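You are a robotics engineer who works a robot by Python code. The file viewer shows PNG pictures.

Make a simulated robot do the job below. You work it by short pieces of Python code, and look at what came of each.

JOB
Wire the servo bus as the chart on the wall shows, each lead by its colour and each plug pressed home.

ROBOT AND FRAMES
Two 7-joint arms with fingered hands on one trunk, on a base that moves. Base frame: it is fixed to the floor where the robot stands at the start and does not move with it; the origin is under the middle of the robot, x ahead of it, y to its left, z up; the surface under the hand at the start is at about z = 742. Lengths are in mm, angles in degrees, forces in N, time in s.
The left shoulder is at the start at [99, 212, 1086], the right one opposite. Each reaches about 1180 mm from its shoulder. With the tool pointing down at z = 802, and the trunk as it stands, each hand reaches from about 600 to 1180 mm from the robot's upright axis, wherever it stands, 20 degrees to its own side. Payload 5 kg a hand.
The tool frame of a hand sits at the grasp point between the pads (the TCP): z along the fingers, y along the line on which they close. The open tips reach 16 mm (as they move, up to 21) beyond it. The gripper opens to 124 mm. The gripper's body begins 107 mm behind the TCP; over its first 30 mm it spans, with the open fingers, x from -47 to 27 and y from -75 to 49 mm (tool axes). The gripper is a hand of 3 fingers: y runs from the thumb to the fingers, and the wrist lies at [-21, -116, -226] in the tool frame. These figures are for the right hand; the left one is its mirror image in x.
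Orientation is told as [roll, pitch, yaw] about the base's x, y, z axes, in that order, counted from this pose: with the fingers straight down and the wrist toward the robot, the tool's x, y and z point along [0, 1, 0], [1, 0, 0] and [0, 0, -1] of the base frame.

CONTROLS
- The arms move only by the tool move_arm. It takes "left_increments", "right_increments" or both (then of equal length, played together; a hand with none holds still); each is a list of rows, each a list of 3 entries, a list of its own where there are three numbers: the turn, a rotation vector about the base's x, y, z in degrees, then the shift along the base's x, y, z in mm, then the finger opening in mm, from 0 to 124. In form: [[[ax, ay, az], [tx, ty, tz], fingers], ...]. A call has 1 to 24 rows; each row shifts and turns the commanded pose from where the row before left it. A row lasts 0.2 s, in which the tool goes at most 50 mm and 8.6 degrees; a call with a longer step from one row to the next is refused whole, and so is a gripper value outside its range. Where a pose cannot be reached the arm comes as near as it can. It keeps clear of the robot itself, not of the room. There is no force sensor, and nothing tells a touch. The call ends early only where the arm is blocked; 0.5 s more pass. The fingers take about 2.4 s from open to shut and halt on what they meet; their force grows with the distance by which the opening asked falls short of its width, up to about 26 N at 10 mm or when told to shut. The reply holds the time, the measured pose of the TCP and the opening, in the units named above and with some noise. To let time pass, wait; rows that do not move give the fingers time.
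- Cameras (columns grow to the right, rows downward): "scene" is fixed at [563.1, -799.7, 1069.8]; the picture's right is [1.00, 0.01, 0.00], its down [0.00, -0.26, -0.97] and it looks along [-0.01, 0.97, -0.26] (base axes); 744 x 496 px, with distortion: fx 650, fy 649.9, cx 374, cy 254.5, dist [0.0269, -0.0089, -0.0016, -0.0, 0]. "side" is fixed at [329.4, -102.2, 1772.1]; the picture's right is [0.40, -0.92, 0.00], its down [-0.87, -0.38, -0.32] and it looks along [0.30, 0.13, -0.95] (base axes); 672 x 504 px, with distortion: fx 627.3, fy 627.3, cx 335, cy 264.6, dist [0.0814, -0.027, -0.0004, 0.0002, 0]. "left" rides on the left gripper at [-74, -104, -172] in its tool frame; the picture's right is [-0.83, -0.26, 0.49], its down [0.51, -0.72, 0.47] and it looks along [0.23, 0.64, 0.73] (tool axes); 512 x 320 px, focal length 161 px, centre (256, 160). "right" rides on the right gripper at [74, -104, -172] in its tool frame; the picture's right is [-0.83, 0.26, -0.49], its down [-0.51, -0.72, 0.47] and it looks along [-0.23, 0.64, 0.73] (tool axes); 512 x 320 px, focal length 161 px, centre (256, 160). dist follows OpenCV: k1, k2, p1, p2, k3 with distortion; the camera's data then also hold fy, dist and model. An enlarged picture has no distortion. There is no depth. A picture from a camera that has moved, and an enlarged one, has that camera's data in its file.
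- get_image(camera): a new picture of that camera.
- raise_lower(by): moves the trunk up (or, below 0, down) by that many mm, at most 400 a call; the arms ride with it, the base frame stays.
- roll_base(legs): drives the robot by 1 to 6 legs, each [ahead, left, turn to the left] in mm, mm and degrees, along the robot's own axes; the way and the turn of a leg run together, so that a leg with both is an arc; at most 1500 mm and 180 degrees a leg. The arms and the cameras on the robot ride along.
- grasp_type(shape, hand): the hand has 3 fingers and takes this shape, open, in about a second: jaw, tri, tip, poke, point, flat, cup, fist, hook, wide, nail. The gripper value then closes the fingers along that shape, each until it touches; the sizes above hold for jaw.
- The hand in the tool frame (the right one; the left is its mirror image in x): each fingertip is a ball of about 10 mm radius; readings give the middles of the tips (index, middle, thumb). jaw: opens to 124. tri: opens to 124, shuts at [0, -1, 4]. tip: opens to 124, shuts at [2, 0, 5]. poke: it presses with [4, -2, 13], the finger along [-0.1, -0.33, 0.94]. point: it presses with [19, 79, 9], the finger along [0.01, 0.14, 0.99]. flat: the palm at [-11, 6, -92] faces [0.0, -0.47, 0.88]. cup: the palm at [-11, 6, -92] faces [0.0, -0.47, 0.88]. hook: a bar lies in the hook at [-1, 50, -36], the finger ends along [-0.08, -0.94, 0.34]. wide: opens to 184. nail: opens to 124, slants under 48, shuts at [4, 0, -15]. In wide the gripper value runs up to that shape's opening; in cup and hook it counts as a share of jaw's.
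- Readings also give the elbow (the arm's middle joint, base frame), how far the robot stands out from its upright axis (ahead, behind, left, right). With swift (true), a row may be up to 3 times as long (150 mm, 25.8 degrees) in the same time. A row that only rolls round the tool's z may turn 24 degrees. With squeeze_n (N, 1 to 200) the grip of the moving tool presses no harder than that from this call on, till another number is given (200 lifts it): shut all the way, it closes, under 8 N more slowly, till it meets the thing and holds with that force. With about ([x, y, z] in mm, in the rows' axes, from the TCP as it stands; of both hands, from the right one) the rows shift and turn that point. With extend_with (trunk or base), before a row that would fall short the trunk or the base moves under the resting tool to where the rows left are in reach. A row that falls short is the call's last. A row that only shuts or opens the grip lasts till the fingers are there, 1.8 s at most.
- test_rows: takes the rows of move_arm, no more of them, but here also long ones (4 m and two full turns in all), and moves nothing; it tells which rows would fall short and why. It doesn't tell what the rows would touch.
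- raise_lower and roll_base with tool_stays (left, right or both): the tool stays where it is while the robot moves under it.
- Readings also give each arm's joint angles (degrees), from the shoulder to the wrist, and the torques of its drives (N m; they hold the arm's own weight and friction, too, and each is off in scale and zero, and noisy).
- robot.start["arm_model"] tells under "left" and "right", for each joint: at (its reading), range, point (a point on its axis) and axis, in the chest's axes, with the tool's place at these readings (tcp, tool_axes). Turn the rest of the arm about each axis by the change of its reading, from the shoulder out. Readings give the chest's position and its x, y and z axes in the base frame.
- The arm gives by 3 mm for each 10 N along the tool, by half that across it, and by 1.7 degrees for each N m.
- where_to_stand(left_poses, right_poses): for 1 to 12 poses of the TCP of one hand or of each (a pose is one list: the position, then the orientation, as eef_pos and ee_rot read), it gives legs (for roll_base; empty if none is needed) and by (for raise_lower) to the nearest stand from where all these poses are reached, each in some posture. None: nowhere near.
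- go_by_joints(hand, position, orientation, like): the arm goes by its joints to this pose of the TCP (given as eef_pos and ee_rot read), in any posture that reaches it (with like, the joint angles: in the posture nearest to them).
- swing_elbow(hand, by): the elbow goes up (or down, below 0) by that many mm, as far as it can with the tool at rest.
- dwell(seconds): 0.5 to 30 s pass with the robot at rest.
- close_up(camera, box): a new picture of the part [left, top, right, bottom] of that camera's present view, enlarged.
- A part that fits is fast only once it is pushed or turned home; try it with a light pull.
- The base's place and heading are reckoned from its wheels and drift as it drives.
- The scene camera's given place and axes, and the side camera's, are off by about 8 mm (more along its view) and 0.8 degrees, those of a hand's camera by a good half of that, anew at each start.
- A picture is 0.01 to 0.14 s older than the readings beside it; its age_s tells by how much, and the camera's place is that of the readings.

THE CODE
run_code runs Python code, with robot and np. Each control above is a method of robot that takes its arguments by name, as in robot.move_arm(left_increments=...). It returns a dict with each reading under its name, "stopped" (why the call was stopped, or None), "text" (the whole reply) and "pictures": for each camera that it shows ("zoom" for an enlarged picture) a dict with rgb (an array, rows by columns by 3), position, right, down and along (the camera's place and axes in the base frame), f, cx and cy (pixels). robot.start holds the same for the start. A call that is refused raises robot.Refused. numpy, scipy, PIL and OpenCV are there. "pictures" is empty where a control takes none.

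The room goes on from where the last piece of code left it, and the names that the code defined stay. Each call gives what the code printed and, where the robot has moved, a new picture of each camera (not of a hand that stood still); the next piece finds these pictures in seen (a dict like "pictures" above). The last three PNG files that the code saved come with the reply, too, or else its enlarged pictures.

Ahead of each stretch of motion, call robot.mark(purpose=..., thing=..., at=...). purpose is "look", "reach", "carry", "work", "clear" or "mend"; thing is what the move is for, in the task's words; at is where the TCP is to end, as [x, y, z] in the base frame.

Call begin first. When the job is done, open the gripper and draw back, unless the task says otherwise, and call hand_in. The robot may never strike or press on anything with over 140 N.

Request:
begin()

```text
The code runs in /workdir/runs/start0.
t: 0.0
left_eef_pos: [701.3, 425.6, 999.9]
left_ee_rot: [-0.1, -0.1, 0.0]
left_gripper_width: 123.5
left_shape: jaw
left_fingertips: [[-8.4, 71.0, 3.9], [15.9, 71.6, 4.4], [-0.3, -71.5, 2.2]]
left_joint angles: [79.0, 42.7, 2.3, 114.7, 47.6, -115.0, 16.4]
left_joint torques: [30.27, 15.22, 11.24, 1.86, -0.2, 0.77, -0.58]
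left_elbow: [364.8, 536.5, 853.0]
right_eef_pos: [658.5, -220.7, 998.3]
right_ee_rot: [-0.1, 0.1, 0.0]
right_gripper_width: 123.6
right_shape: jaw
right_fingertips: [[9.3, 71.2, 4.1], [-16.5, 72.0, 4.5], [-0.2, -72.0, 2.2]]
right_joint angles: [92.4, 43.9, -26.7, 128.6, 54.1, -115.2, 49.3]
right_joint torques: [30.47, 8.63, 11.15, 2.91, -0.76, 0.59, 0.15]
right_elbow: [414.2, -531.8, 913.3]
trunk travel left (down, up): [-275.0, 288.0]
robot x, y, heading: [-0.2, 1.4, -0.1]
stands out: [797.0, 297.0, 627.0, 626.0]
chest position: [82.5, -0.4, 1098.1]
chest axes: [[0.8074, 0.0, -0.59], [0.0, 1.0, 0.0], [0.59, 0.0, 0.8074]]
at 0 s; pictures: scene, right, left, side
```

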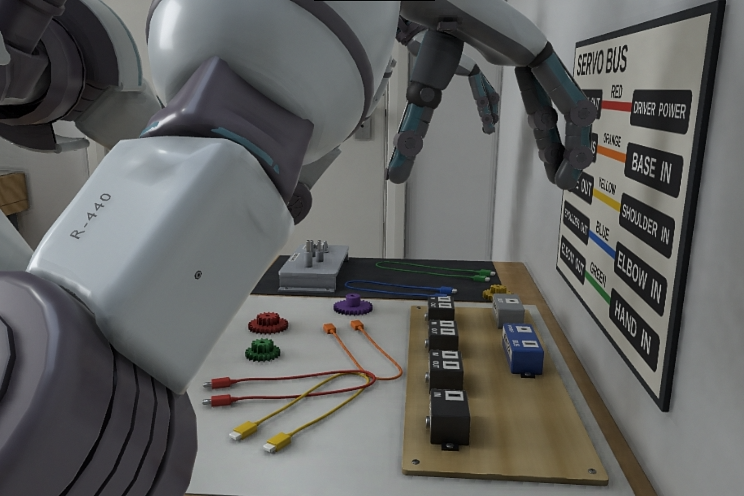

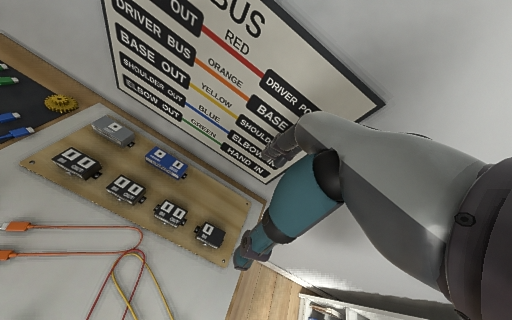

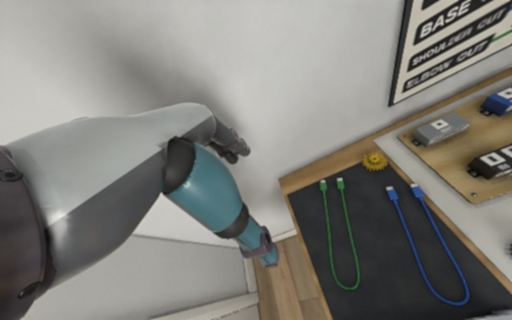

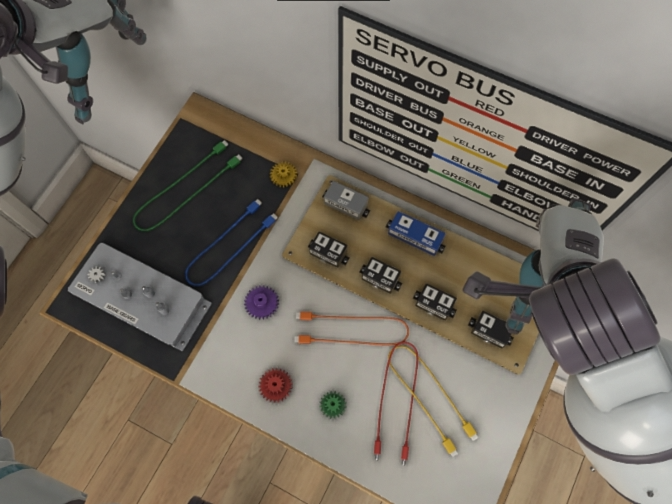

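```python
import os
print(robot.start.keys())
print(robot.start['arm_model'])
from PIL import Image
def save(p,n):
    Image.fromarray(p['rgb']).save(n)
for c,p in robot.start['pictures'].items():
    print(c,{k:v for k,v in p.items() if k!='rgb'})
r=robot.close_up(camera='side',box=[280,160,420,300]); z1=r['pictures']['zoom']; print({k:v for k,v in z1.items() if k!='rgb'},z1['rgb'].shape)
r=robot.close_up(camera='side',box=[390,200,530,360]); z2=r['pictures']['zoom']
r=robot.close_up(camera='side',box=[330,0,672,250]); z3=r['pictures']['zoom']
```

```text
dict_keys(['stopped', 'text', 't', 'left_eef_pos', 'left_ee_rot', 'left_gripper_width', 'left_shape', 'left_fingertips', 'left_joint angles', 'left_joint torques', 'left_elbow', 'right_eef_pos', 'right_ee_rot', 'right_gripper_width', 'right_shape', 'right_fingertips', 'right_joint angles', 'right_joint torques', 'right_elbow', 'trunk travel left (down, up)', 'robot x, y, heading', 'stands out', 'chest position', 'chest axes', 'pictures', 'arm_model'])
{'left': {'at': [78.97, 42.67, 2.28, 114.66, 47.63, -114.96, 16.43], 'range': [[-66.0, 170.0], [-23.0, 147.0], [-147.0, 147.0], [2.0, 144.0], [-164.0, 164.0], [-115.0, 115.0], [-172.0, 172.0]], 'point': [[20.0, 127.9, 0.0], [20.0, 211.7, 0.0], [123.6, 309.0, -20.2], [371.2, 537.0, -31.9], [375.8, 523.4, 113.2], [330.4, 446.5, 399.9], [383.0, 446.5, 383.9]], 'axis': [[0.0, -1.0, 0.0], [0.1914, 0.0, 0.9815], [-0.7217, -0.6778, 0.1407], [0.6723, -0.7347, -0.0906], [0.1513, 0.2562, -0.9547], [-0.0823, -0.9592, -0.2704], [-0.9569, 0.0002, 0.2904]], 'slides': [False, False, False, False, False, False, False], 'tcp': [556.8, 425.0, 285.9], 'tool_axes': [[0.0002, 1.0, -0.0003], [0.8078, 0.0, 0.5894], [0.5894, -0.0003, -0.8078]]}, 'right': {'at': [92.44, 43.92, -26.71, 128.6, 54.12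, -115.17, 49.28], 'range': [[-66.0, 170.0], [-23.0, 147.0], [-147.0, 147.0], [2.0, 144.0], [-164.0, 164.0], [-115.0, 115.0], [-172.0, 172.0]], 'point': [[20.0, -128.0, 0.0], [20.0, -211.7, 0.0], [123.3, -311.3, 4.4], [374.1, -532.0, 47.2], [367.2, -447.3, 165.7], [296.6, -241.3, 372.5], [349.2, -241.3, 356.5]], 'axis': [[0.0, -1.0, 0.0], [0.0425, 0.0, -0.9991], [0.7196, -0.6937, 0.0306], [-0.6382, -0.6434, 0.4228], [-0.2352, 0.6858, 0.6887], [0.2199, -0.6527, 0.725], [0.9569, -0.0002, -0.2904]], 'slides': [False, False, False, False, False, False, False], 'tcp': [523.0, -220.0, 258.6], 'tool_axes': [[0.0004, 1.0, 0.0004], [0.8078, -0.0005, 0.5894], [0.5894, 0.0001, -0.8078]]}}
scene {'position': array([ 563.1, -799.7, 1069.8]), 'right': array([1.    , 0.0059, 0.    ]), 'down': array([ 0.0015, -0.2569, -0.9664]), 'along': array([-0.0057,  0.9664, -0.2569]), 'f': 650.0, 'cx': 374.0, 'cy': 254.5, 'fy': 649.9, 'dist': array([ 0.0269, -0.0089, -0.0016, -0.    ,  0.    ]), 'model': 'radial', 'age_s': 0.037}
right {'position': array([ 555.4, -146.1, 1170.5]), 'right': array([ 0.2609, -0.8299,  0.4931]), 'down': array([-0.7221, -0.5068, -0.4709]), 'along': array([ 0.6407, -0.2332, -0.7315]), 'f': 161.1, 'cx': 256.0, 'cy': 160.0, 'age_s': 0.027}
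left {'position': array([ 596.1,  349.9, 1172.5]), 'right': array([-0.2616, -0.8306, -0.4915]), 'down': array([-0.7227,  0.5062, -0.4708]), 'along': array([ 0.6399,  0.232 , -0.7327]), 'f': 161.1, 'cx': 256.0, 'cy': 160.0, 'age_s': 0.021}
side {'position': array([ 329.4, -102.2, 1772.1]), 'right': array([ 0.4006, -0.9162,  0.    ]), 'down': array([-0.8667, -0.379 , -0.3242]), 'along': array([ 0.2971,  0.1299, -0.946 ]), 'f': 627.3, 'cx': 335.0, 'cy': 264.6, 'fy': 627.3, 'dist': array([ 0.0814, -0.027 , -0.0004,  0.0002,  0.    ]), 'model': 'radial', 'age_s': 0.024}
{'position': array([ 329.4, -102.2, 1772.1]), 'right': array([ 0.4006, -0.9162,  0.    ]), 'down': array([-0.8667, -0.379 , -0.3242]), 'along': array([ 0.2971,  0.1299, -0.946 ]), 'f': 2269.4, 'cx': 281.8, 'cy': 377.4, 'age_s': 0.024} (506, 672, 3)
at 0 s; pictures: 002_zoom.png, 003_zoom.png, 004_zoom.png
```

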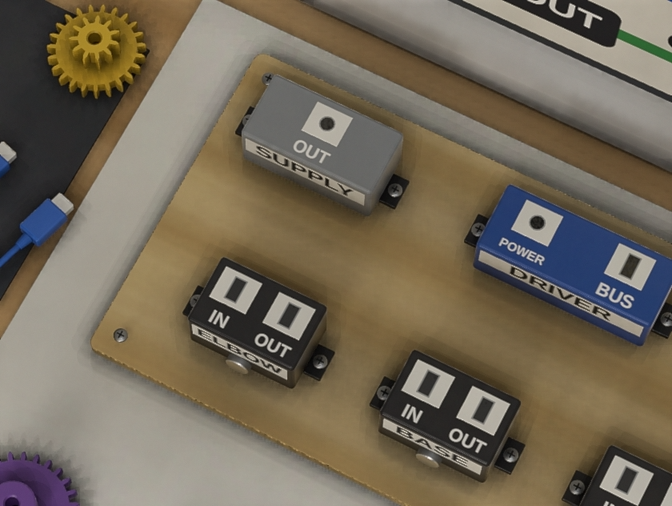

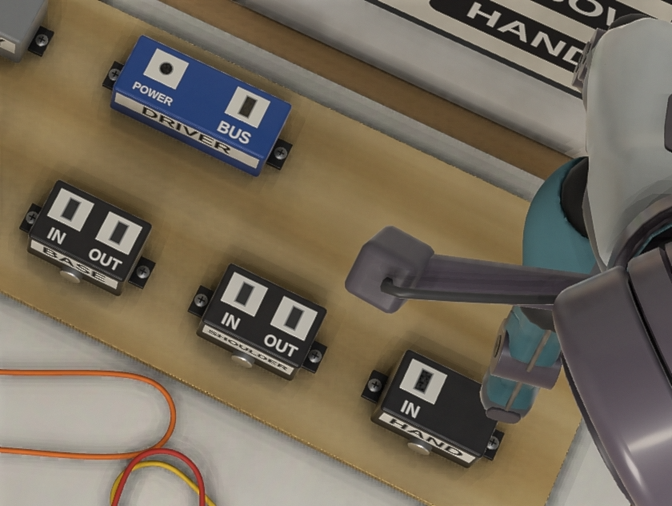

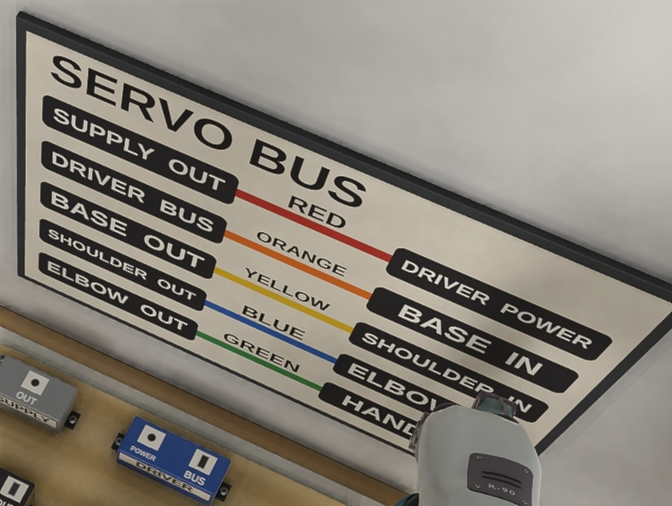

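```python
Z={}
def zoom(cam,box,name=None):
    r=robot.close_up(camera=cam,box=[int(b) for b in box]); p=r['pictures']['zoom']
    if name: Z[name]=p
    return p
zoom('side',[360,390,500,495],'s_ry')
zoom('side',[270,280,382,364],'s_o')
zoom('side',[190,130,310,240],'s_bg')
```

```text
at 0 s; pictures: 005_zoom.png, 006_zoom.png, 007_zoom.png
```

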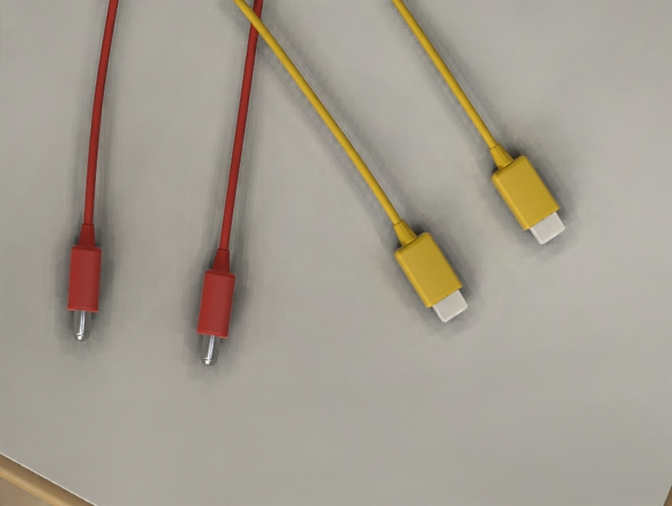

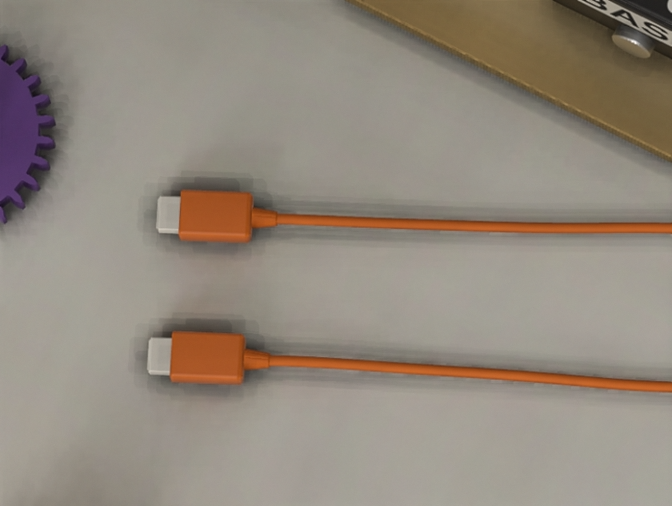

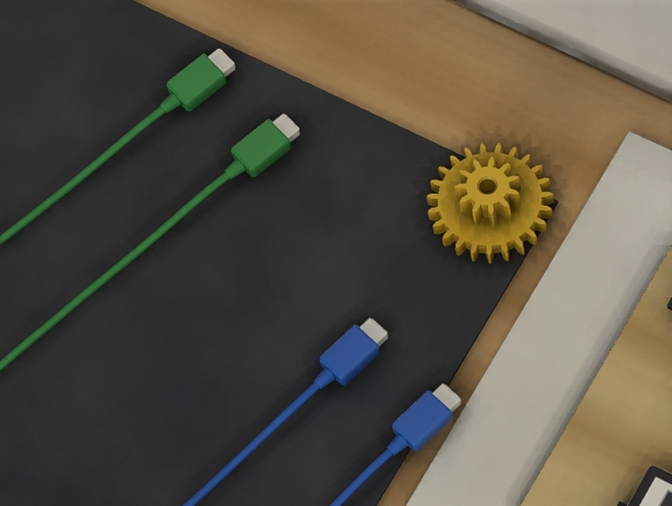

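```python
zoom('scene',[190,365,320,460],'c_ry')
zoom('scene',[400,280,560,460],'c_b')
zoom('scene',[310,250,510,350],'c_o')
```

```text
at 0 s; pictures: 008_zoom.png, 009_zoom.png, 010_zoom.png
```

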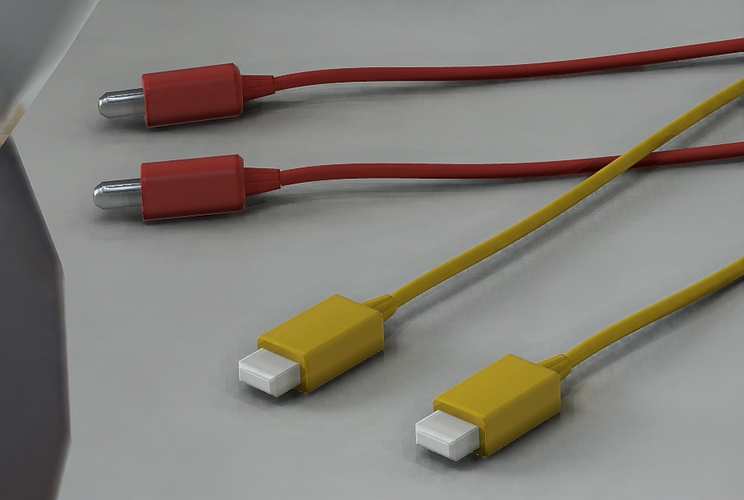

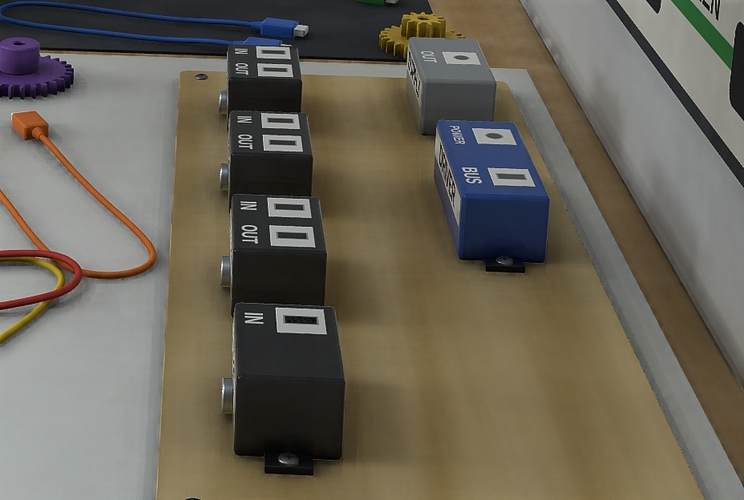

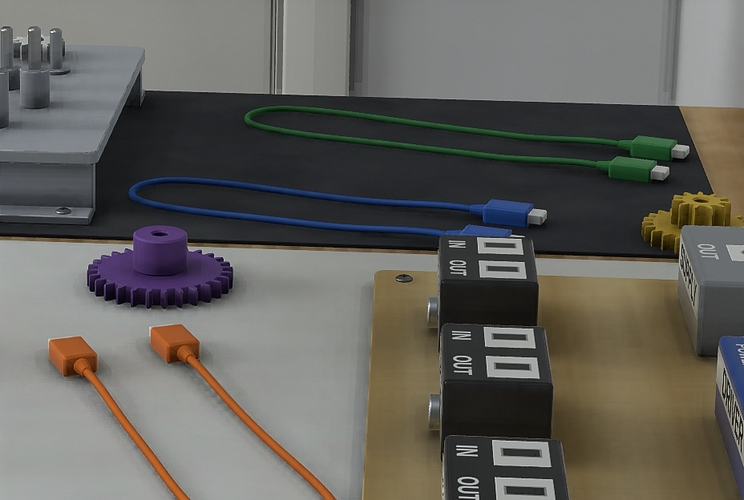

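```python
import cv2, pickle
from scipy.spatial.transform import Rotation as Rot
from scipy.optimize import least_squares
from PIL import Image, ImageDraw
np.set_printoptions(precision=2,suppress=True,linewidth=160)
def camR(p): 
    R=np.array([p['right'],p['down'],p['along']],float)
    u,s,vt=np.linalg.svd(R); return u@vt
def ray(p,uv):
    x=np.array([(uv[0]-p['cx'])/p['f'],(uv[1]-p['cy'])/p.get('fy',p['f'])])
    if 'dist' in p and p['dist'] is not None:
        x=cv2.undistortPoints(x.reshape(1,1,2),np.eye(3),np.array(p['dist'],float)).ravel()
    d=camR(p).T@np.array([x[0],x[1],1.]); return np.array(p['position'],float),d/np.linalg.norm(d)
def proj(p,X):
    X=np.atleast_2d(np.array(X,float)); c=(X-p['position'])@camR(p).T
    if 'dist' in p and p['dist'] is not None:
        x=cv2.projectPoints(c.reshape(-1,1,3),np.zeros(3),np.zeros(3),np.eye(3),np.array(p['dist'],float))[0].reshape(-1,2)
    else: x=c[:,:2]/c[:,2:]
    return (x*[p['f'],p.get('fy',p['f'])]+[p['cx'],p['cy']]).squeeze()
def onz(p,uv,z):
    o,d=ray(p,uv); return o+d*(z-o[2])/d[2]
def tri(rs):
    A=np.zeros((3,3));b=np.zeros(3)
    for o,d in rs:
        M=np.eye(3)-np.outer(d,d);A+=M;b+=M@o
    X=np.linalg.solve(A,b)
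    return X,[float(np.linalg.norm(np.cross(X-o,d))) for o,d in rs]
S0=robot.start['pictures']
z1['n']=1
print('HAND IN',tri([ray(z2,(424,381)),ray(Z['c_b'],(301,320))]))
print('BUS',tri([ray(z2,(248,107)),ray(Z['c_b'],(511,177))]))
print('POWER',tri([ray(z2,(165,68)),ray(Z['c_b'],(494,135))]))
print('SUP',tri([ray(z1,(327,123)),ray(Z['c_b'],(462,58))]))
print('red tip',tri([ray(Z['s_ry'],(208,364)),ray(Z['c_ry'],(93,196))]))
zoom('side',[290,175,402,259],'s_A')
zoom('side',[300,222,412,306],'s_B')
zoom('side',[410,275,522,359],'s_C')
```

```text
HAND IN (array([ 643.92, -230.13,  781.04]), [7.356173679210277, 7.356173679209935])
BUS (array([748.53, -93.58, 778.05]), [8.702080904585978, 8.70208090458603])
POWER (array([752.03, -44.47, 777.58]), [8.65470145229691, 8.65470145229689])
SUP (array([760.28,  66.61, 775.67]), [8.907020059038105, 8.907020059038064])
red tip (array([ 387.67, -190.85,  750.91]), [5.307590822265682, 5.307590822265793])
at 0 s; pictures: 011_zoom.png, 012_zoom.png, 013_zoom.png
```

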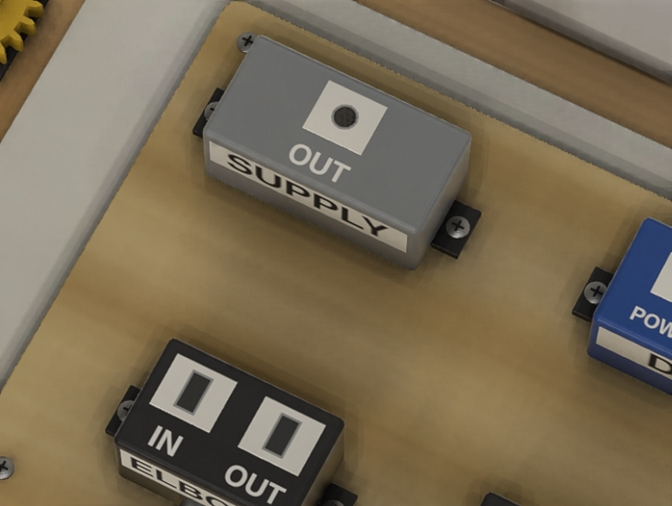

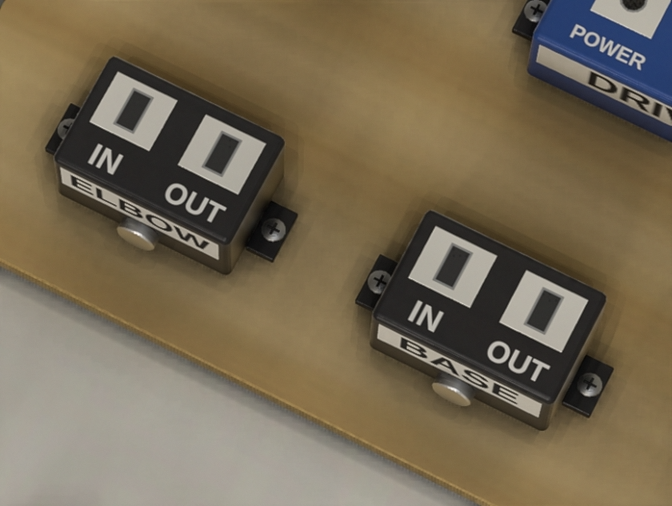

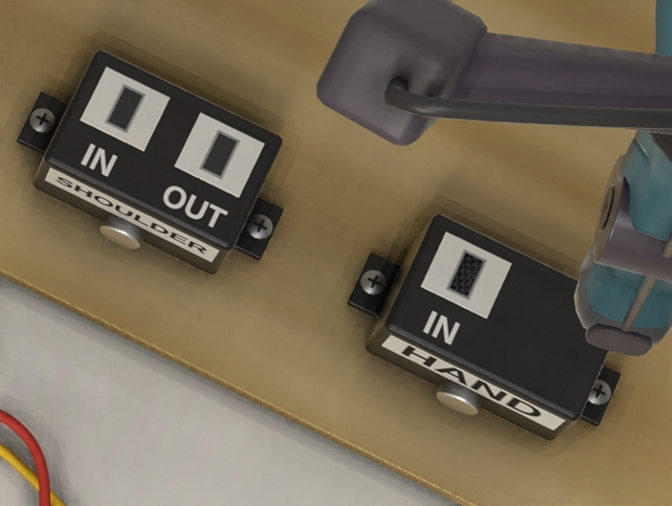

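```python
zoom('side',[370,190,482,274],'s_D')
zoom('right',[40,105,150,195],'r_A')
zoom('right',[135,140,245,255],'r_B')
```

```text
at 0 s; pictures: 014_zoom.png, 015_zoom.png, 016_zoom.png
```

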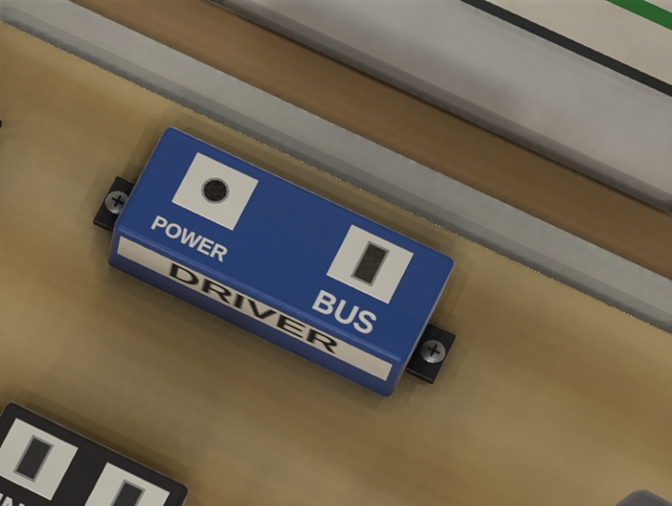

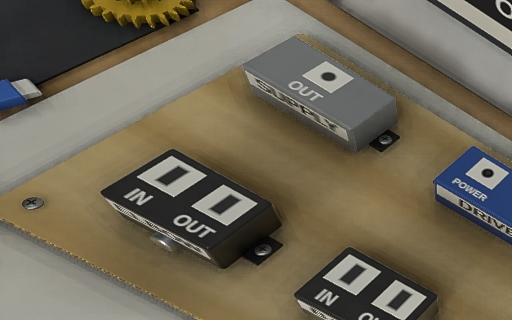

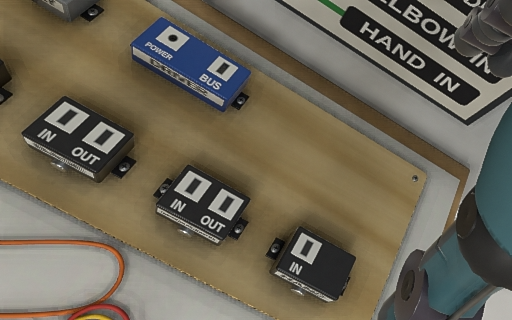

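```python
zoom('scene',[405,285,529,368],'c_A')
zoom('scene',[400,345,524,428],'c_B')
zoom('scene',[400,400,620,496],'c_C')
```

```text
at 0 s; pictures: 017_zoom.png, 018_zoom.png, 019_zoom.png
```

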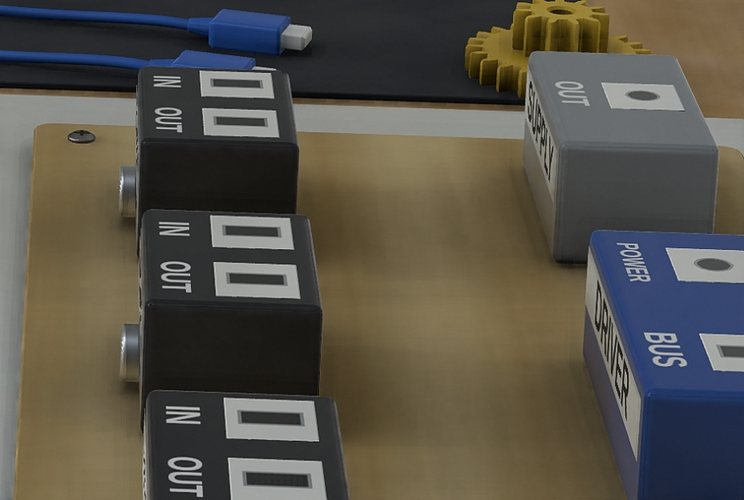

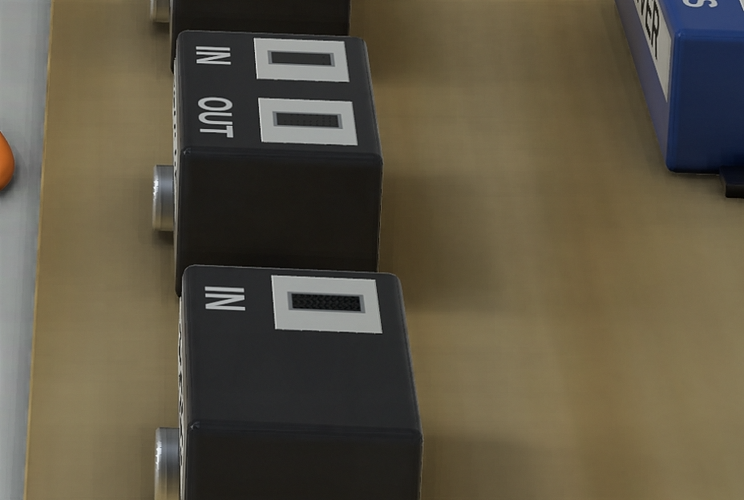

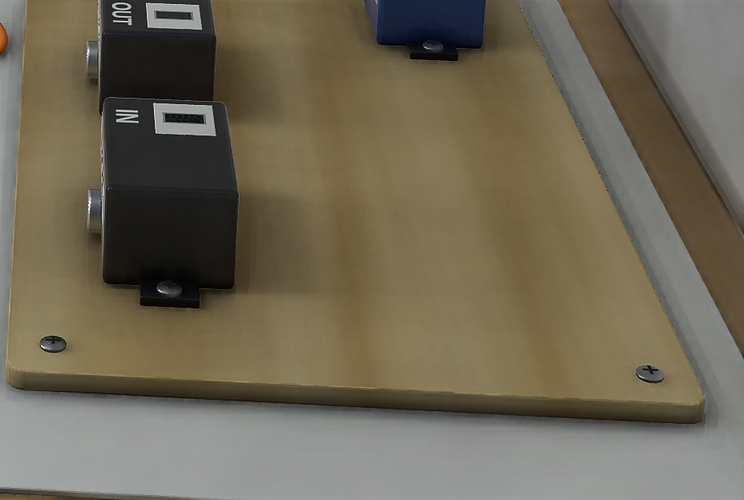

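```python
zoom('left',[305,145,430,215],'l_A')
zoom('left',[400,85,512,205],'l_B')
zoom('right',[0,70,100,140],'r_C')
```

```text
at 0 s; pictures: 020_zoom.png, 021_zoom.png, 022_zoom.png
```

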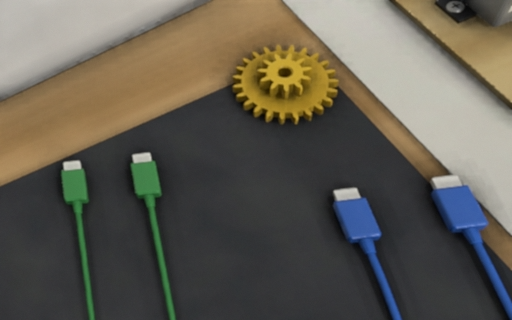

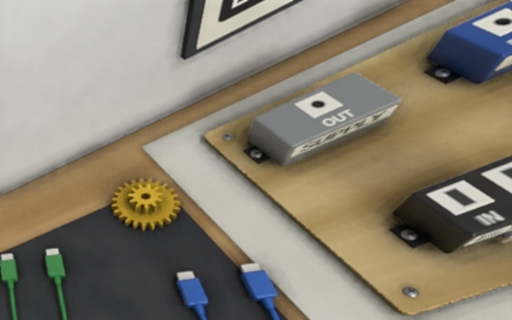

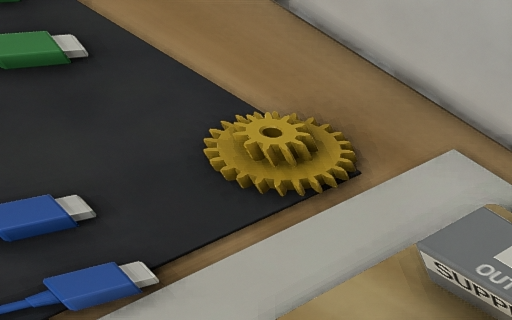

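```python
from scipy import ndimage as ndi
def quad(p,uv,rad=70,thr=None):
    im=p['rgb'].astype(float); g=im.min(2)
    H,W=g.shape; u,v=int(uv[0]),int(uv[1])
    x0,x1,y0,y1=max(0,u-rad),min(W,u+rad),max(0,v-rad),min(H,v+rad)
    sub=g[y0:y1,x0:x1]
    hi=np.percentile(sub,96)
    t=thr if thr else hi*0.8
    m=ndi.binary_fill_holes(sub>t); lab,n=ndi.label(m); k=lab[v-y0,u-x0]
    if k==0: return None
    mm=(lab==k).astype(np.uint8)
    c=max(cv2.findContours(mm,cv2.RETR_EXTERNAL,cv2.CHAIN_APPROX_NONE)[0],key=len)
    h=cv2.convexHull(c)
    for e in np.arange(1,15,0.5):
        a=cv2.approxPolyDP(h,e,True)
        if len(a)<=4: break
    if len(a)!=4: return None
    a=a.reshape(4,2).astype(float)+[x0,y0]
    gs=ndi.gaussian_filter(g,0.7)
    for it in range(2):
        L=[]; cen=a.mean(0)
        for i in range(4):
            A,B=a[i],a[(i+1)%4]; d=(B-A)/np.linalg.norm(B-A); nn=np.array([-d[1],d[0]])
            if nn@(A-cen)<0: nn=-nn
            pts=[]
            for s in np.linspace(0.15,0.85,15):
                P=A+(B-A)*s; ts=np.arange(-3,3.01,0.1)
                Q=P+np.outer(ts,nn); val=ndi.map_coordinates(gs,[Q[:,1],Q[:,0]],order=3,mode='nearest')
                gr=-np.gradient(val); j=np.argmax(gr); w=np.clip(gr-0.6*gr[j],0,None)
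                pts.append(P+nn*(w@ts/w.sum()))
            pts=np.array(pts); m0=pts.mean(0); dd=np.linalg.svd(pts-m0)[2][0]
            L.append(np.cross([*m0,1],[*(m0+dd),1]))
        a=np.array([(lambda x:x[:2]/x[2])(np.cross(L[i-1],L[i])) for i in range(4)])
    return a
def order_quad(p,a,z=780):
    P=np.array([onz(p,q,z) for q in a]); c=P.mean(0)
    ang=np.arctan2(P[:,1]-c[1],P[:,0]-c[0]); return a[np.argsort(ang)]  # --,+-,++,-+
Z['z2']=z2;Z['z1']=z1
seeds={'s_A':{'SUP':(344,117),'EI':(194,391),'EO':(282,435)},
's_B':{'EI':(134,111),'EO':(222,154),'BI':(453,266),'BO':(545,311)},
's_C':{'SI':(126,107),'SO':(220,154),'HI':(466,275)},
's_D':{'POW':(215,190),'BUS':(371,264)},
'r_A':{'SUP':(328,76),'EI':(172,176),'EO':(225,204),'BI':(352,274),'POW':(487,173)},
'r_B':{'POW':(173,38),'BUS':(222,68),'BI':(66,117),'BO':(104,137),'SI':(193,186),'SO':(226,204),'HI':(306,248)},
'c_A':{'EO':(240,122),'BI':(252,232),'BO':(256,279),'SI':(270,419),'SUP':(642,96)},
'c_B':{'SI':(300,59),'SO':(307,121),'HI':(326,303)},
'c_b':{'POW':(494,135),'BUS':(511,177)},
'l_B':{'SUP':(319,104),'EI':(460,198)}}
OBS=[] # (pic, camname, point, uv, sigma)
camof=lambda n:{'s':'side','z':'side','c':'scene','r':'right','l':'left'}[n[0]]
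for n,d in seeds.items():
    for k,uv in d.items():
        a=quad(Z[n],uv)
        if a is None: print('fail',n,k); continue
        a=order_quad(Z[n],a)
        P=np.array([onz(Z[n],q,780) for q in a])
        print(n,k,P.mean(0),np.linalg.norm(P-np.roll(P,1,0),axis=1))
        for i in range(4): OBS.append((Z[n],camof(n),k+str(i),a[i],0.5))
```

```text
s_A SUP [767.61  65.88 780.  ] [19.08 17.12 19.08 17.18]
s_A EI [671.97  71.33 780.  ] [19.17 17.27 19.18 17.26]
s_A EO [670.07  43.28 780.  ] [19.18 17.25 19.2  17.28]
s_B EI [672.04  71.37 780.  ] [19.21 17.26 19.16 17.27]
s_B EO [670.15  43.32 780.  ] [19.16 17.26 19.21 17.26]
s_B BI [665.25 -28.86 780.  ] [19.17 17.25 19.22 17.28]
s_B BO [663.35 -56.95 780.  ] [19.21 17.27 19.2  17.29]
s_C SI [ 658.62 -129.33  780.  ] [19.17 17.27 19.25 17.27]
s_C SO [ 656.73 -157.47  780.  ] [19.21 17.27 19.24 17.3 ]
s_C HI [ 651.86 -229.91  780.  ] [19.24 17.27 19.26 17.31]
s_D POW [760.29 -45.53 780.  ] [19.26 17.3  19.22 17.32]
s_D BUS [757.09 -93.74 780.  ] [19.24 17.33 19.22 17.3 ]
r_A SUP [761.93  72.94 780.  ] [18.9  17.17 18.98 17.12]
r_A EI [667.34  78.14 780.  ] [19.06 17.15 19.06 17.11]
r_A EO [665.47  50.49 780.  ] [19.05 17.16 19.01 17.16]
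r_A BI [660.61 -20.75 780.  ] [19.13 17.24 19.17 17.16]
r_A POW [754.72 -37.04 780.  ] [19.22 17.4  19.2  17.36]
r_B POW [754.72 -36.88 780.  ] [19.22 17.44 19.37 17.57]
r_B BUS [751.58 -84.59 780.  ] [19.33 17.48 19.32 17.48]
r_B BI [660.63 -20.61 780.  ] [19.18 17.3  19.23 17.26]
r_B BO [658.74 -48.37 780.  ] [19.18 17.31 19.28 17.3 ]
r_B SI [ 653.86 -119.88  780.  ] [19.25 17.35 19.31 17.3 ]
r_B SO [ 651.94 -147.77  780.  ] [19.28 17.34 19.33 17.38]
r_B HI [ 647.05 -219.63  780.  ] [19.38 17.34 19.5  17.43]
c_A EO [653.38  26.07 780.  ] [18.44 16.54 18.12 16.55]
c_A BI [648.91 -42.07 780.  ] [18.42 16.58 18.11 16.59]
c_A BO [647.16 -68.69 780.  ] [18.36 16.61 18.17 16.58]
c_A SI [ 642.67 -137.29  780.  ] [18.45 16.63 18.24 16.66]
c_A SUP [746.71  44.56 780.  ] [18.11 16.44 17.89 16.39]
c_B SI [ 642.64 -137.35  780.  ] [18.46 16.62 18.31 16.64]
c_B SO [ 640.89 -164.12  780.  ] [18.52 16.64 18.31 16.63]
c_B HI [ 636.38 -233.15  780.  ] [18.51 16.7  18.35 16.69]
c_b POW [740.1  -59.87 780.  ] [18.56 16.58 18.2  16.56]
c_b BUS [ 737.25 -105.42  780.  ] [18.64 16.6  18.17 16.61]
l_B SUP [762.68  76.89 780.  ] [19.4  17.5  19.42 17.63]
l_B EI [666.76  82.17 780.  ] [19.67 17.72 19.78 17.81]
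at 0 s; pictures: none, as the robot has not moved
```

```python
zoom('scene',[640,0,744,70],'c_w1')
zoom('scene',[370,110,620,230],'c_h')
zoom('side',[490,170,610,345],'s_h')
```

```text
at 0 s; pictures: 023_zoom.png, 024_zoom.png, 025_zoom.png
```

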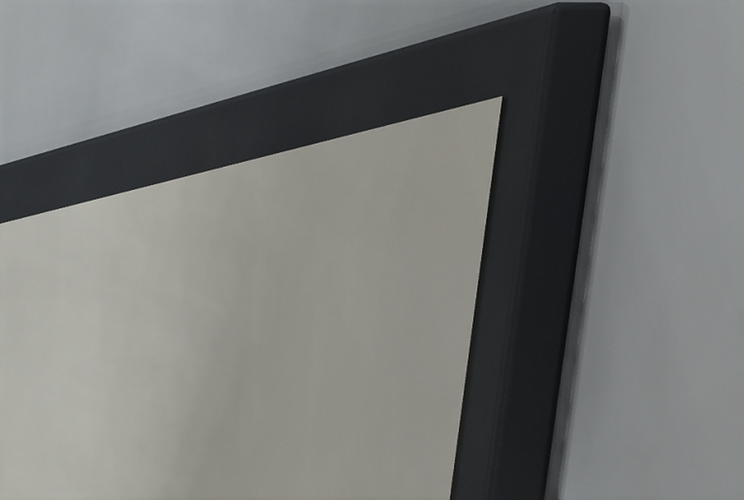

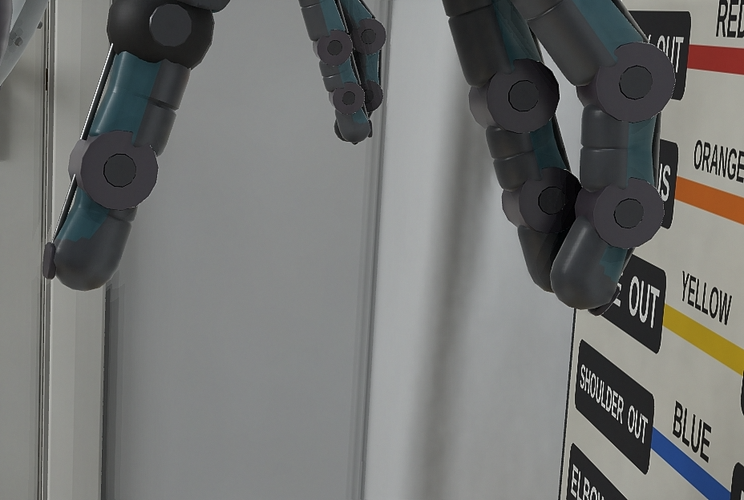

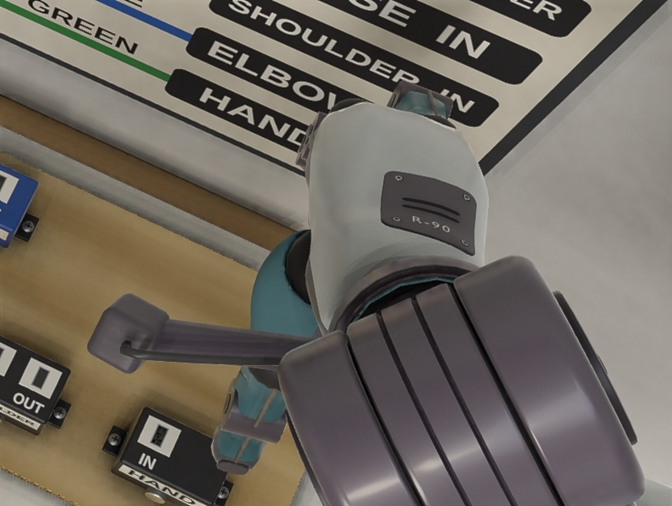

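```python
R0=np.array([[0,1,0],[1,0,0],[0,0,-1.]]).T
def rpy2R(r): return Rot.from_euler('xyz',r,degrees=True).as_matrix()@R0
def R2rpy(R): return Rot.from_matrix(R@R0.T).as_euler('xyz',degrees=True)
st=robot.start
def tips(r,h):
    R=rpy2R(r[h+'_ee_rot']); return np.array(r[h+'_eef_pos'])+np.array(r[h+'_fingertips'])@R.T
print(tips(st,'right'),proj(Z['c_h'],tips(st,'right')),proj(Z['c_h'],tips(st,'left')))
def add(n,k,uv,s=1.2): OBS.append((Z[n],camof(n),k,np.array(uv,float),s))
add('z1','scrNL',(120,335));add('r_A','scrNL',(32,203));add('c_A','scrNL',(81,135));add('l_B','scrNL',(410,292))
add('s_A','scrFL',(247,41));add('l_B','scrFL',(227,136))
add('r_B','scrFR',(415,178));add('c_C','scrFR',(650,371))
add('s_bg','gy',(487,186));add('l_A','gy',(285,72));add('r_C','gy',(271,132));add('c_A','gy',(559,10))
zoom('side',[610,120,672,190],'s_w1')
zoom('right',[340,75,400,125],'r_w1')
zoom('side',[325,0,400,160],'s_w2')
```

```text
[[ 729.69 -211.41  994.06]
 [ 730.49 -237.21  993.7 ]
 [ 586.5  -220.9   996.23]] [[574.34 244.62]
 [601.44 257.35]
 [101.85 241.09]] [[363.79 109.37]
 [358.14 107.85]
 [131.23 106.11]]
at 0 s; pictures: 026_zoom.png, 027_zoom.png, 028_zoom.png
```

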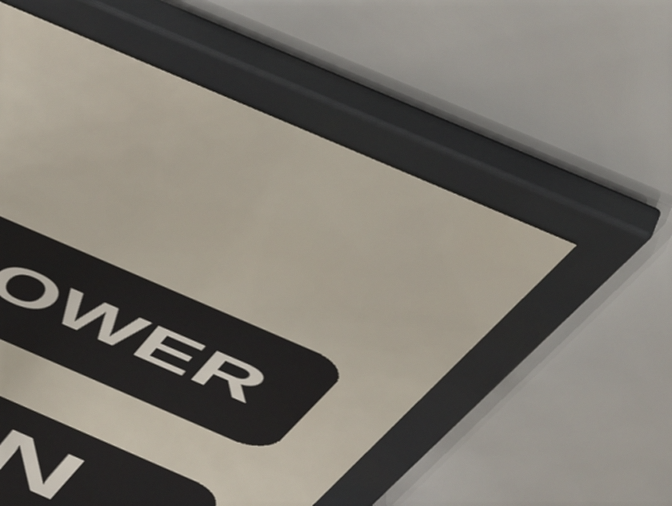

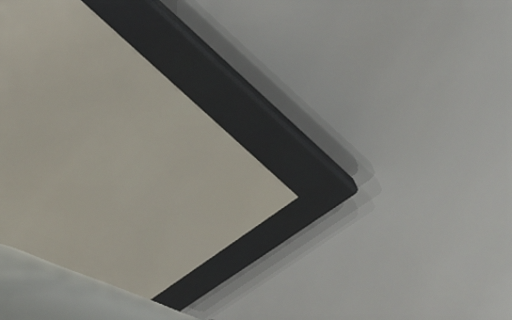

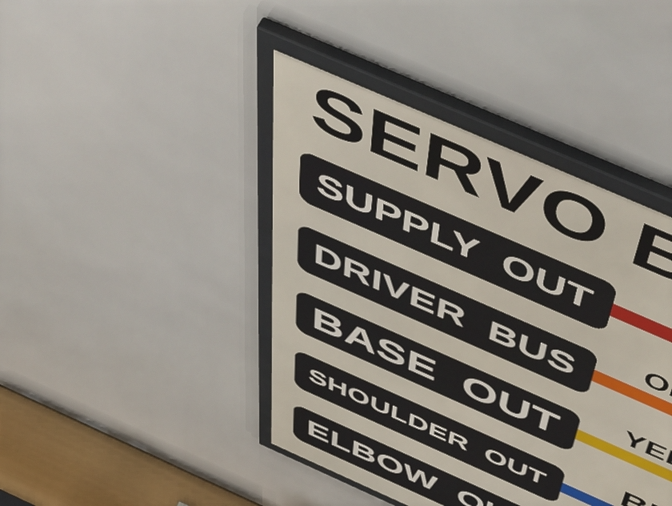

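```python
add('c_w1','chTR',(502.5,95.5),0.8);add('s_w1','chTR',(577,244.5),0.8);add('r_w1','chTR',(298,197),0.8)
add('s_w2','chTL',(274,49.5),0.8);add('s_w2','chBL',(272,443),0.8);add('l_B','chBL',(194,50),1.0)
p=zoom('scene',[540,30,640,100],'c_w2'); p=zoom('scene',[530,230,630,297],'c_w3');p=zoom('right',[95,60,155,100],'r_w2')
```

```text
at 0 s; pictures: 029_zoom.png, 030_zoom.png, 031_zoom.png
```

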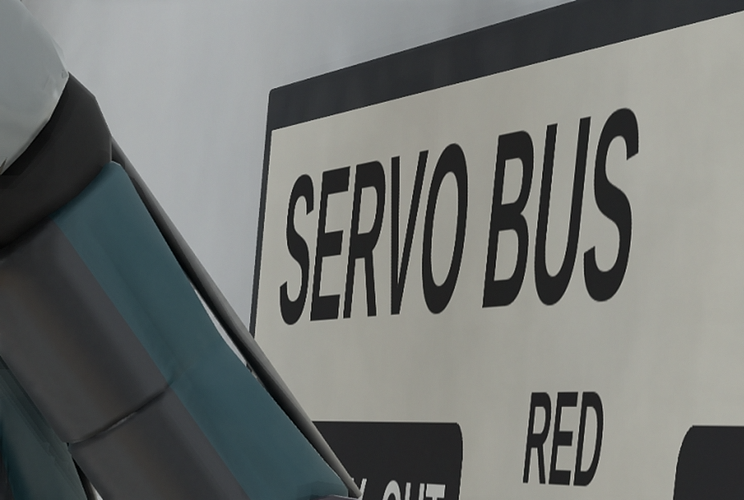

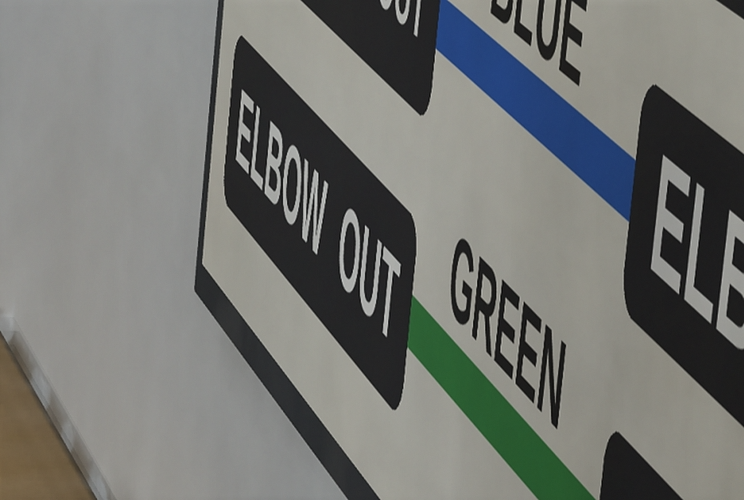

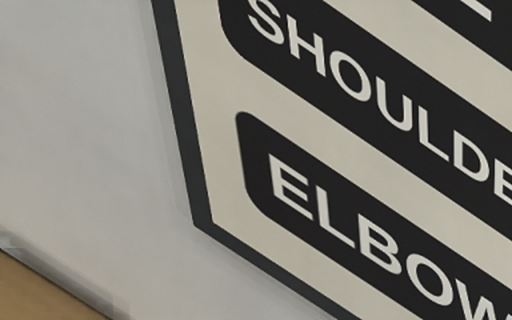

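```python
add('c_w2','chTL',(272,129.5),0.8);add('c_w3','chBL',(202.5,263),0.8);add('r_w2','chBL',(213,222),0.8)
ANCH=[(Z['c_h'],'scene',tips(st,'right')[2],np.array([87,257.]),3),(Z['c_h'],'scene',tips(st,'right')[1],np.array([584,275.]),3),(Z['c_h'],'scene',tips(st,'left')[1],np.array([349,126.]),3)]
CAL={c:np.zeros(6) for c in ['side','scene','left','right']}
def corr(p,cam,e=None,e2=None):
    e=CAL[cam] if e is None else e
    if e2 is not None: e=e+e2
    R=camR(p); q=dict(p)
    q['position']=np.array(p['position'])+R.T@e[:3]
    R2=Rot.from_rotvec(np.radians(e[3:])).as_matrix()@R
    q['right'],q['down'],q['along']=R2; return q
def fproj(q,X):
    c=(np.atleast_2d(X)-q['position'])@np.array([q['right'],q['down'],q['along']]).T
    return c[:,:2]/c[:,2:]*q['f']+[q['cx'],q['cy']]
PTS={}
SOCK=['SUP','POW','BUS','EI','EO','BI','BO','SI','SO','HI']
def BA(verbose=True):
    global CAL,PTS,NUIS
    names=sorted({o[2] for o in OBS})
    names=[n for n in names if len({id(o[0]) for o in OBS if o[2]==n})>1]
    idx={n:i for i,n in enumerate(names)}
    pics={}
    for o in OBS:
        if o[2] in idx: pics.setdefault(id(o[0]),[o[0],o[1],[]])[2].append(o)
    hp=[k for k,v in pics.items() if v[1] in('left','right')]
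    cams=list(CAL)
    X0=[PTS[n] if n in PTS else tri([ray(corr(o[0],o[1]),o[3]) for o in OBS if o[2]==n])[0] for n in names]
    x0=np.r_[np.concatenate([CAL[c] for c in cams]),np.zeros(6*len(hp)),np.ravel(X0)]
    pre={k:(np.array([idx[o[2]] for o in v[2]]),np.array([o[3] for o in v[2]]),np.array([o[4] for o in v[2]])) for k,v in pics.items()}
    sg={'side':[5,5,8,.5,.5,.5],'scene':[5,5,8,.5,.5,.5],'left':[3,3,4,.3,.3,.3],'right':[3,3,4,.3,.3,.3]}
    grp=[[idx[s+str(i)] for s in g for i in range(4) if s+str(i) in idx] for g in (['EI','EO','BI','BO','SI','SO','HI'],['POW','BUS'],['SUP'])]
    def f(x,parts=False):
        E={c:x[6*i:6*i+6] for i,c in enumerate(cams)}; N={k:x[24+6*i:30+6*i] for i,k in enumerate(hp)}
        X=x[24+6*len(hp):].reshape(-1,3); r=[];rr={}
        for k,v in pics.items():
            q=corr(v[0],v[1],E[v[1]],N.get(k)); ii,uv,s=pre[k]
            d=fproj(q,X[ii])-uv; rr[k]=d; r.append((d/s[:,None]).ravel())
        for p,c,Xa,uv,s in ANCH: r.append((fproj(corr(p,c,E[c]),Xa)[0]-uv)/s)
        for c in cams: r.append(E[c]/sg[c])
        for k in hp: r.append(N[k]/[.3,.3,.3,.08,.08,.08])
        for g in grp: r.append((X[g,2]-X[g,2].mean())/0.1)
        for a,b in [('chTL','chBL')]: r.append((X[idx[a],:2]-X[idx[b],:2])/0.3)
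        r.append([(X[idx['chTL'],2]-X[idx['chTR'],2])/0.3])
        if parts: return E,N,X,rr
        return np.concatenate(r)
    s=least_squares(f,x0,loss='soft_l1',f_scale=2,x_scale='jac')
    E,N,X,rr=f(s.x,True); CAL={c:E[c].copy() for c in cams}; PTS={n:X[i] for n,i in idx.items()}; NUIS=N
    if verbose:
        print('cost',s.cost,len(s.fun))
        for c in cams: print(c,CAL[c])
        print('rms',np.array([np.sqrt((d**2).mean()) for d in rr.values()]))
        for p,c,Xa,uv,_ in ANCH: print('anch',fproj(corr(p,c),Xa)[0]-uv)
        cov=np.linalg.pinv(s.jac.T@s.jac); i=24+6*len(hp)+3*idx['BI0']; print('sd',np.sqrt(np.diag(cov)[i:i+3]))
def sock(s): return np.mean([PTS[s+str(i)] for i in range(4)],0)
BA()
for s in SOCK:
    d=PTS[s+'1']-PTS[s+'0']+PTS[s+'2']-PTS[s+'3']; d2=PTS[s+'3']-PTS[s+'0']+PTS[s+'2']-PTS[s+'1']
    print(s,sock(s),np.linalg.norm(d)/2,np.linalg.norm(d2)/2,np.degrees(np.arctan2(d[1],d[0])),np.degrees(np.arctan2(d2[1],d2[0])))
for k in PTS:
    if k[-1] not in '0123': print(k,PTS[k])
```

```text
cost 20.2439888114823 445
side [-5.15 -1.96 -0.07  0.2   0.51 -0.13]
scene [ 2.65  1.2  -2.08 -0.48 -0.22  0.56]
left [ 2.75  1.76  2.02 -0.01  0.18 -0.26]
right [ 0.66 -0.41 -1.26  0.15  0.56 -0.13]
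rms [0.11 0.13 0.11 0.09 0.16 0.18 0.15 0.1  0.11 0.43 0.16 0.04 0.35 0.2  0.11 0.1  0.18 0.04 0.4  0.08 0.18 0.05]
anch [ 0.46 -1.62]
anch [-0.4   1.57]
anch [-0.29  1.14]
sd [0.75 2.12 1.17]
SUP [761.06  78.97 777.  ] 17.17050423108621 19.190607801009754 -3.8179611701470786 86.12653997975336
POW [753.39 -32.68 777.16] 17.299730428882484 19.32103194952516 -3.967142945797943 86.20002434351855
BUS [750.1  -80.95 777.16] 17.27825065526629 19.280293166355182 -4.060128954168823 86.18312473185021
EI [665.48  84.51 777.03] 17.342810631099052 19.321072396059645 -3.7934230220276466 86.07383726475578
EO [663.54  56.36 777.02] 17.226500875041637 19.268853024221404 -3.956768517083831 86.07029385110063
BI [658.59 -16.03 777.02] 17.226097623345563 19.309481084644695 -3.904225769607363 86.12357141625462
BO [656.67 -44.18 777.02] 17.212027204588694 19.280070725672687 -3.872319874681448 86.15327189618647
SI [ 651.75 -116.66  777.03] 17.192893354582864 19.274878001843124 -3.9126790674256817 86.13257547073894
SO [ 649.83 -144.83  777.02] 17.191427284449375 19.281995916118547 -3.8161206864456862 86.12850248888407
HI [ 644.9  -217.28  777.03] 17.20526941128751 19.277549358628903 -3.8802608140326096 86.10875654913494
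chBL [832.36 119.31 819.3 ]
chTL [ 832.42  119.21 1121.87]
chTR [ 803.77 -302.89 1121.88]
gy [765.64 206.73 758.78]
scrFL [784.99 120.9  748.19]
scrFR [ 756.78 -297.58  747.8 ]
scrNL [632.25 131.3  747.5 ]
at 0 s; pictures: none, as the robot has not moved
```

```python
zoom('scene',[222,412,298,462],'c_y')
zoom('scene',[195,370,255,412],'c_r')
zoom('side',[430,412,494,462],'s_y')
```

```text
at 0 s; pictures: 032_zoom.png, 033_zoom.png, 034_zoom.png
```

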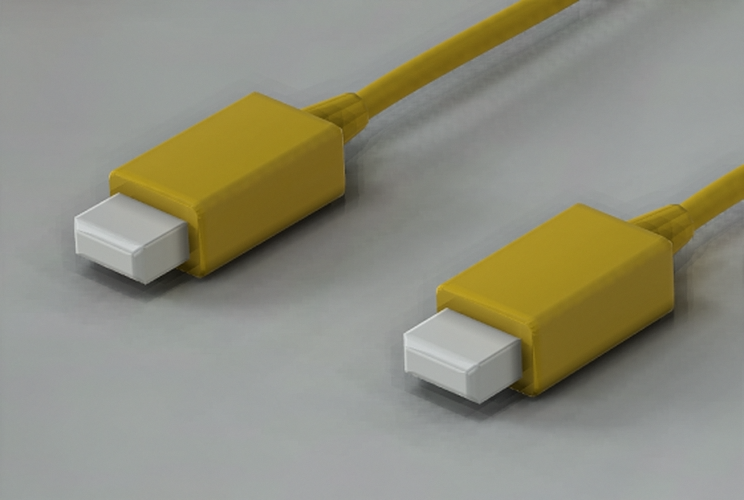

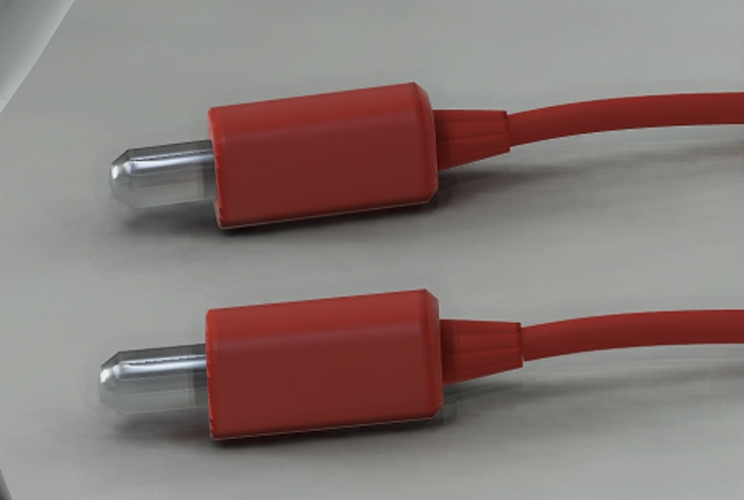

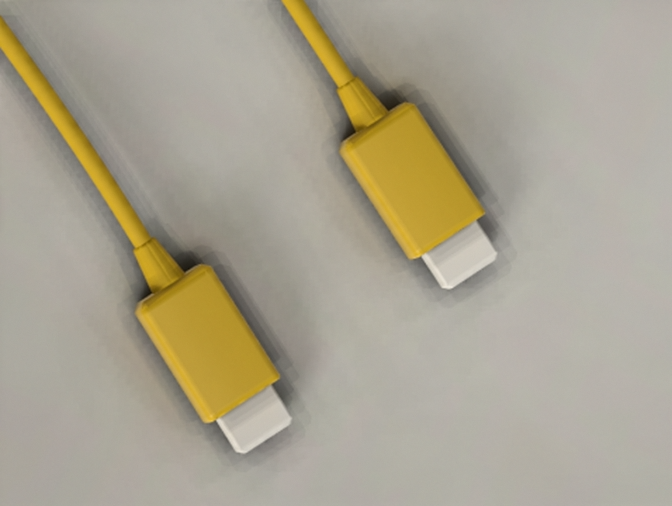

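```python
zoom('side',[360,428,424,476],'s_r')
zoom('scene',[300,345,420,425],'c_x')
zoom('side',[360,305,460,385],'s_x')
```

```text
at 0 s; pictures: 035_zoom.png, 036_zoom.png, 037_zoom.png
```

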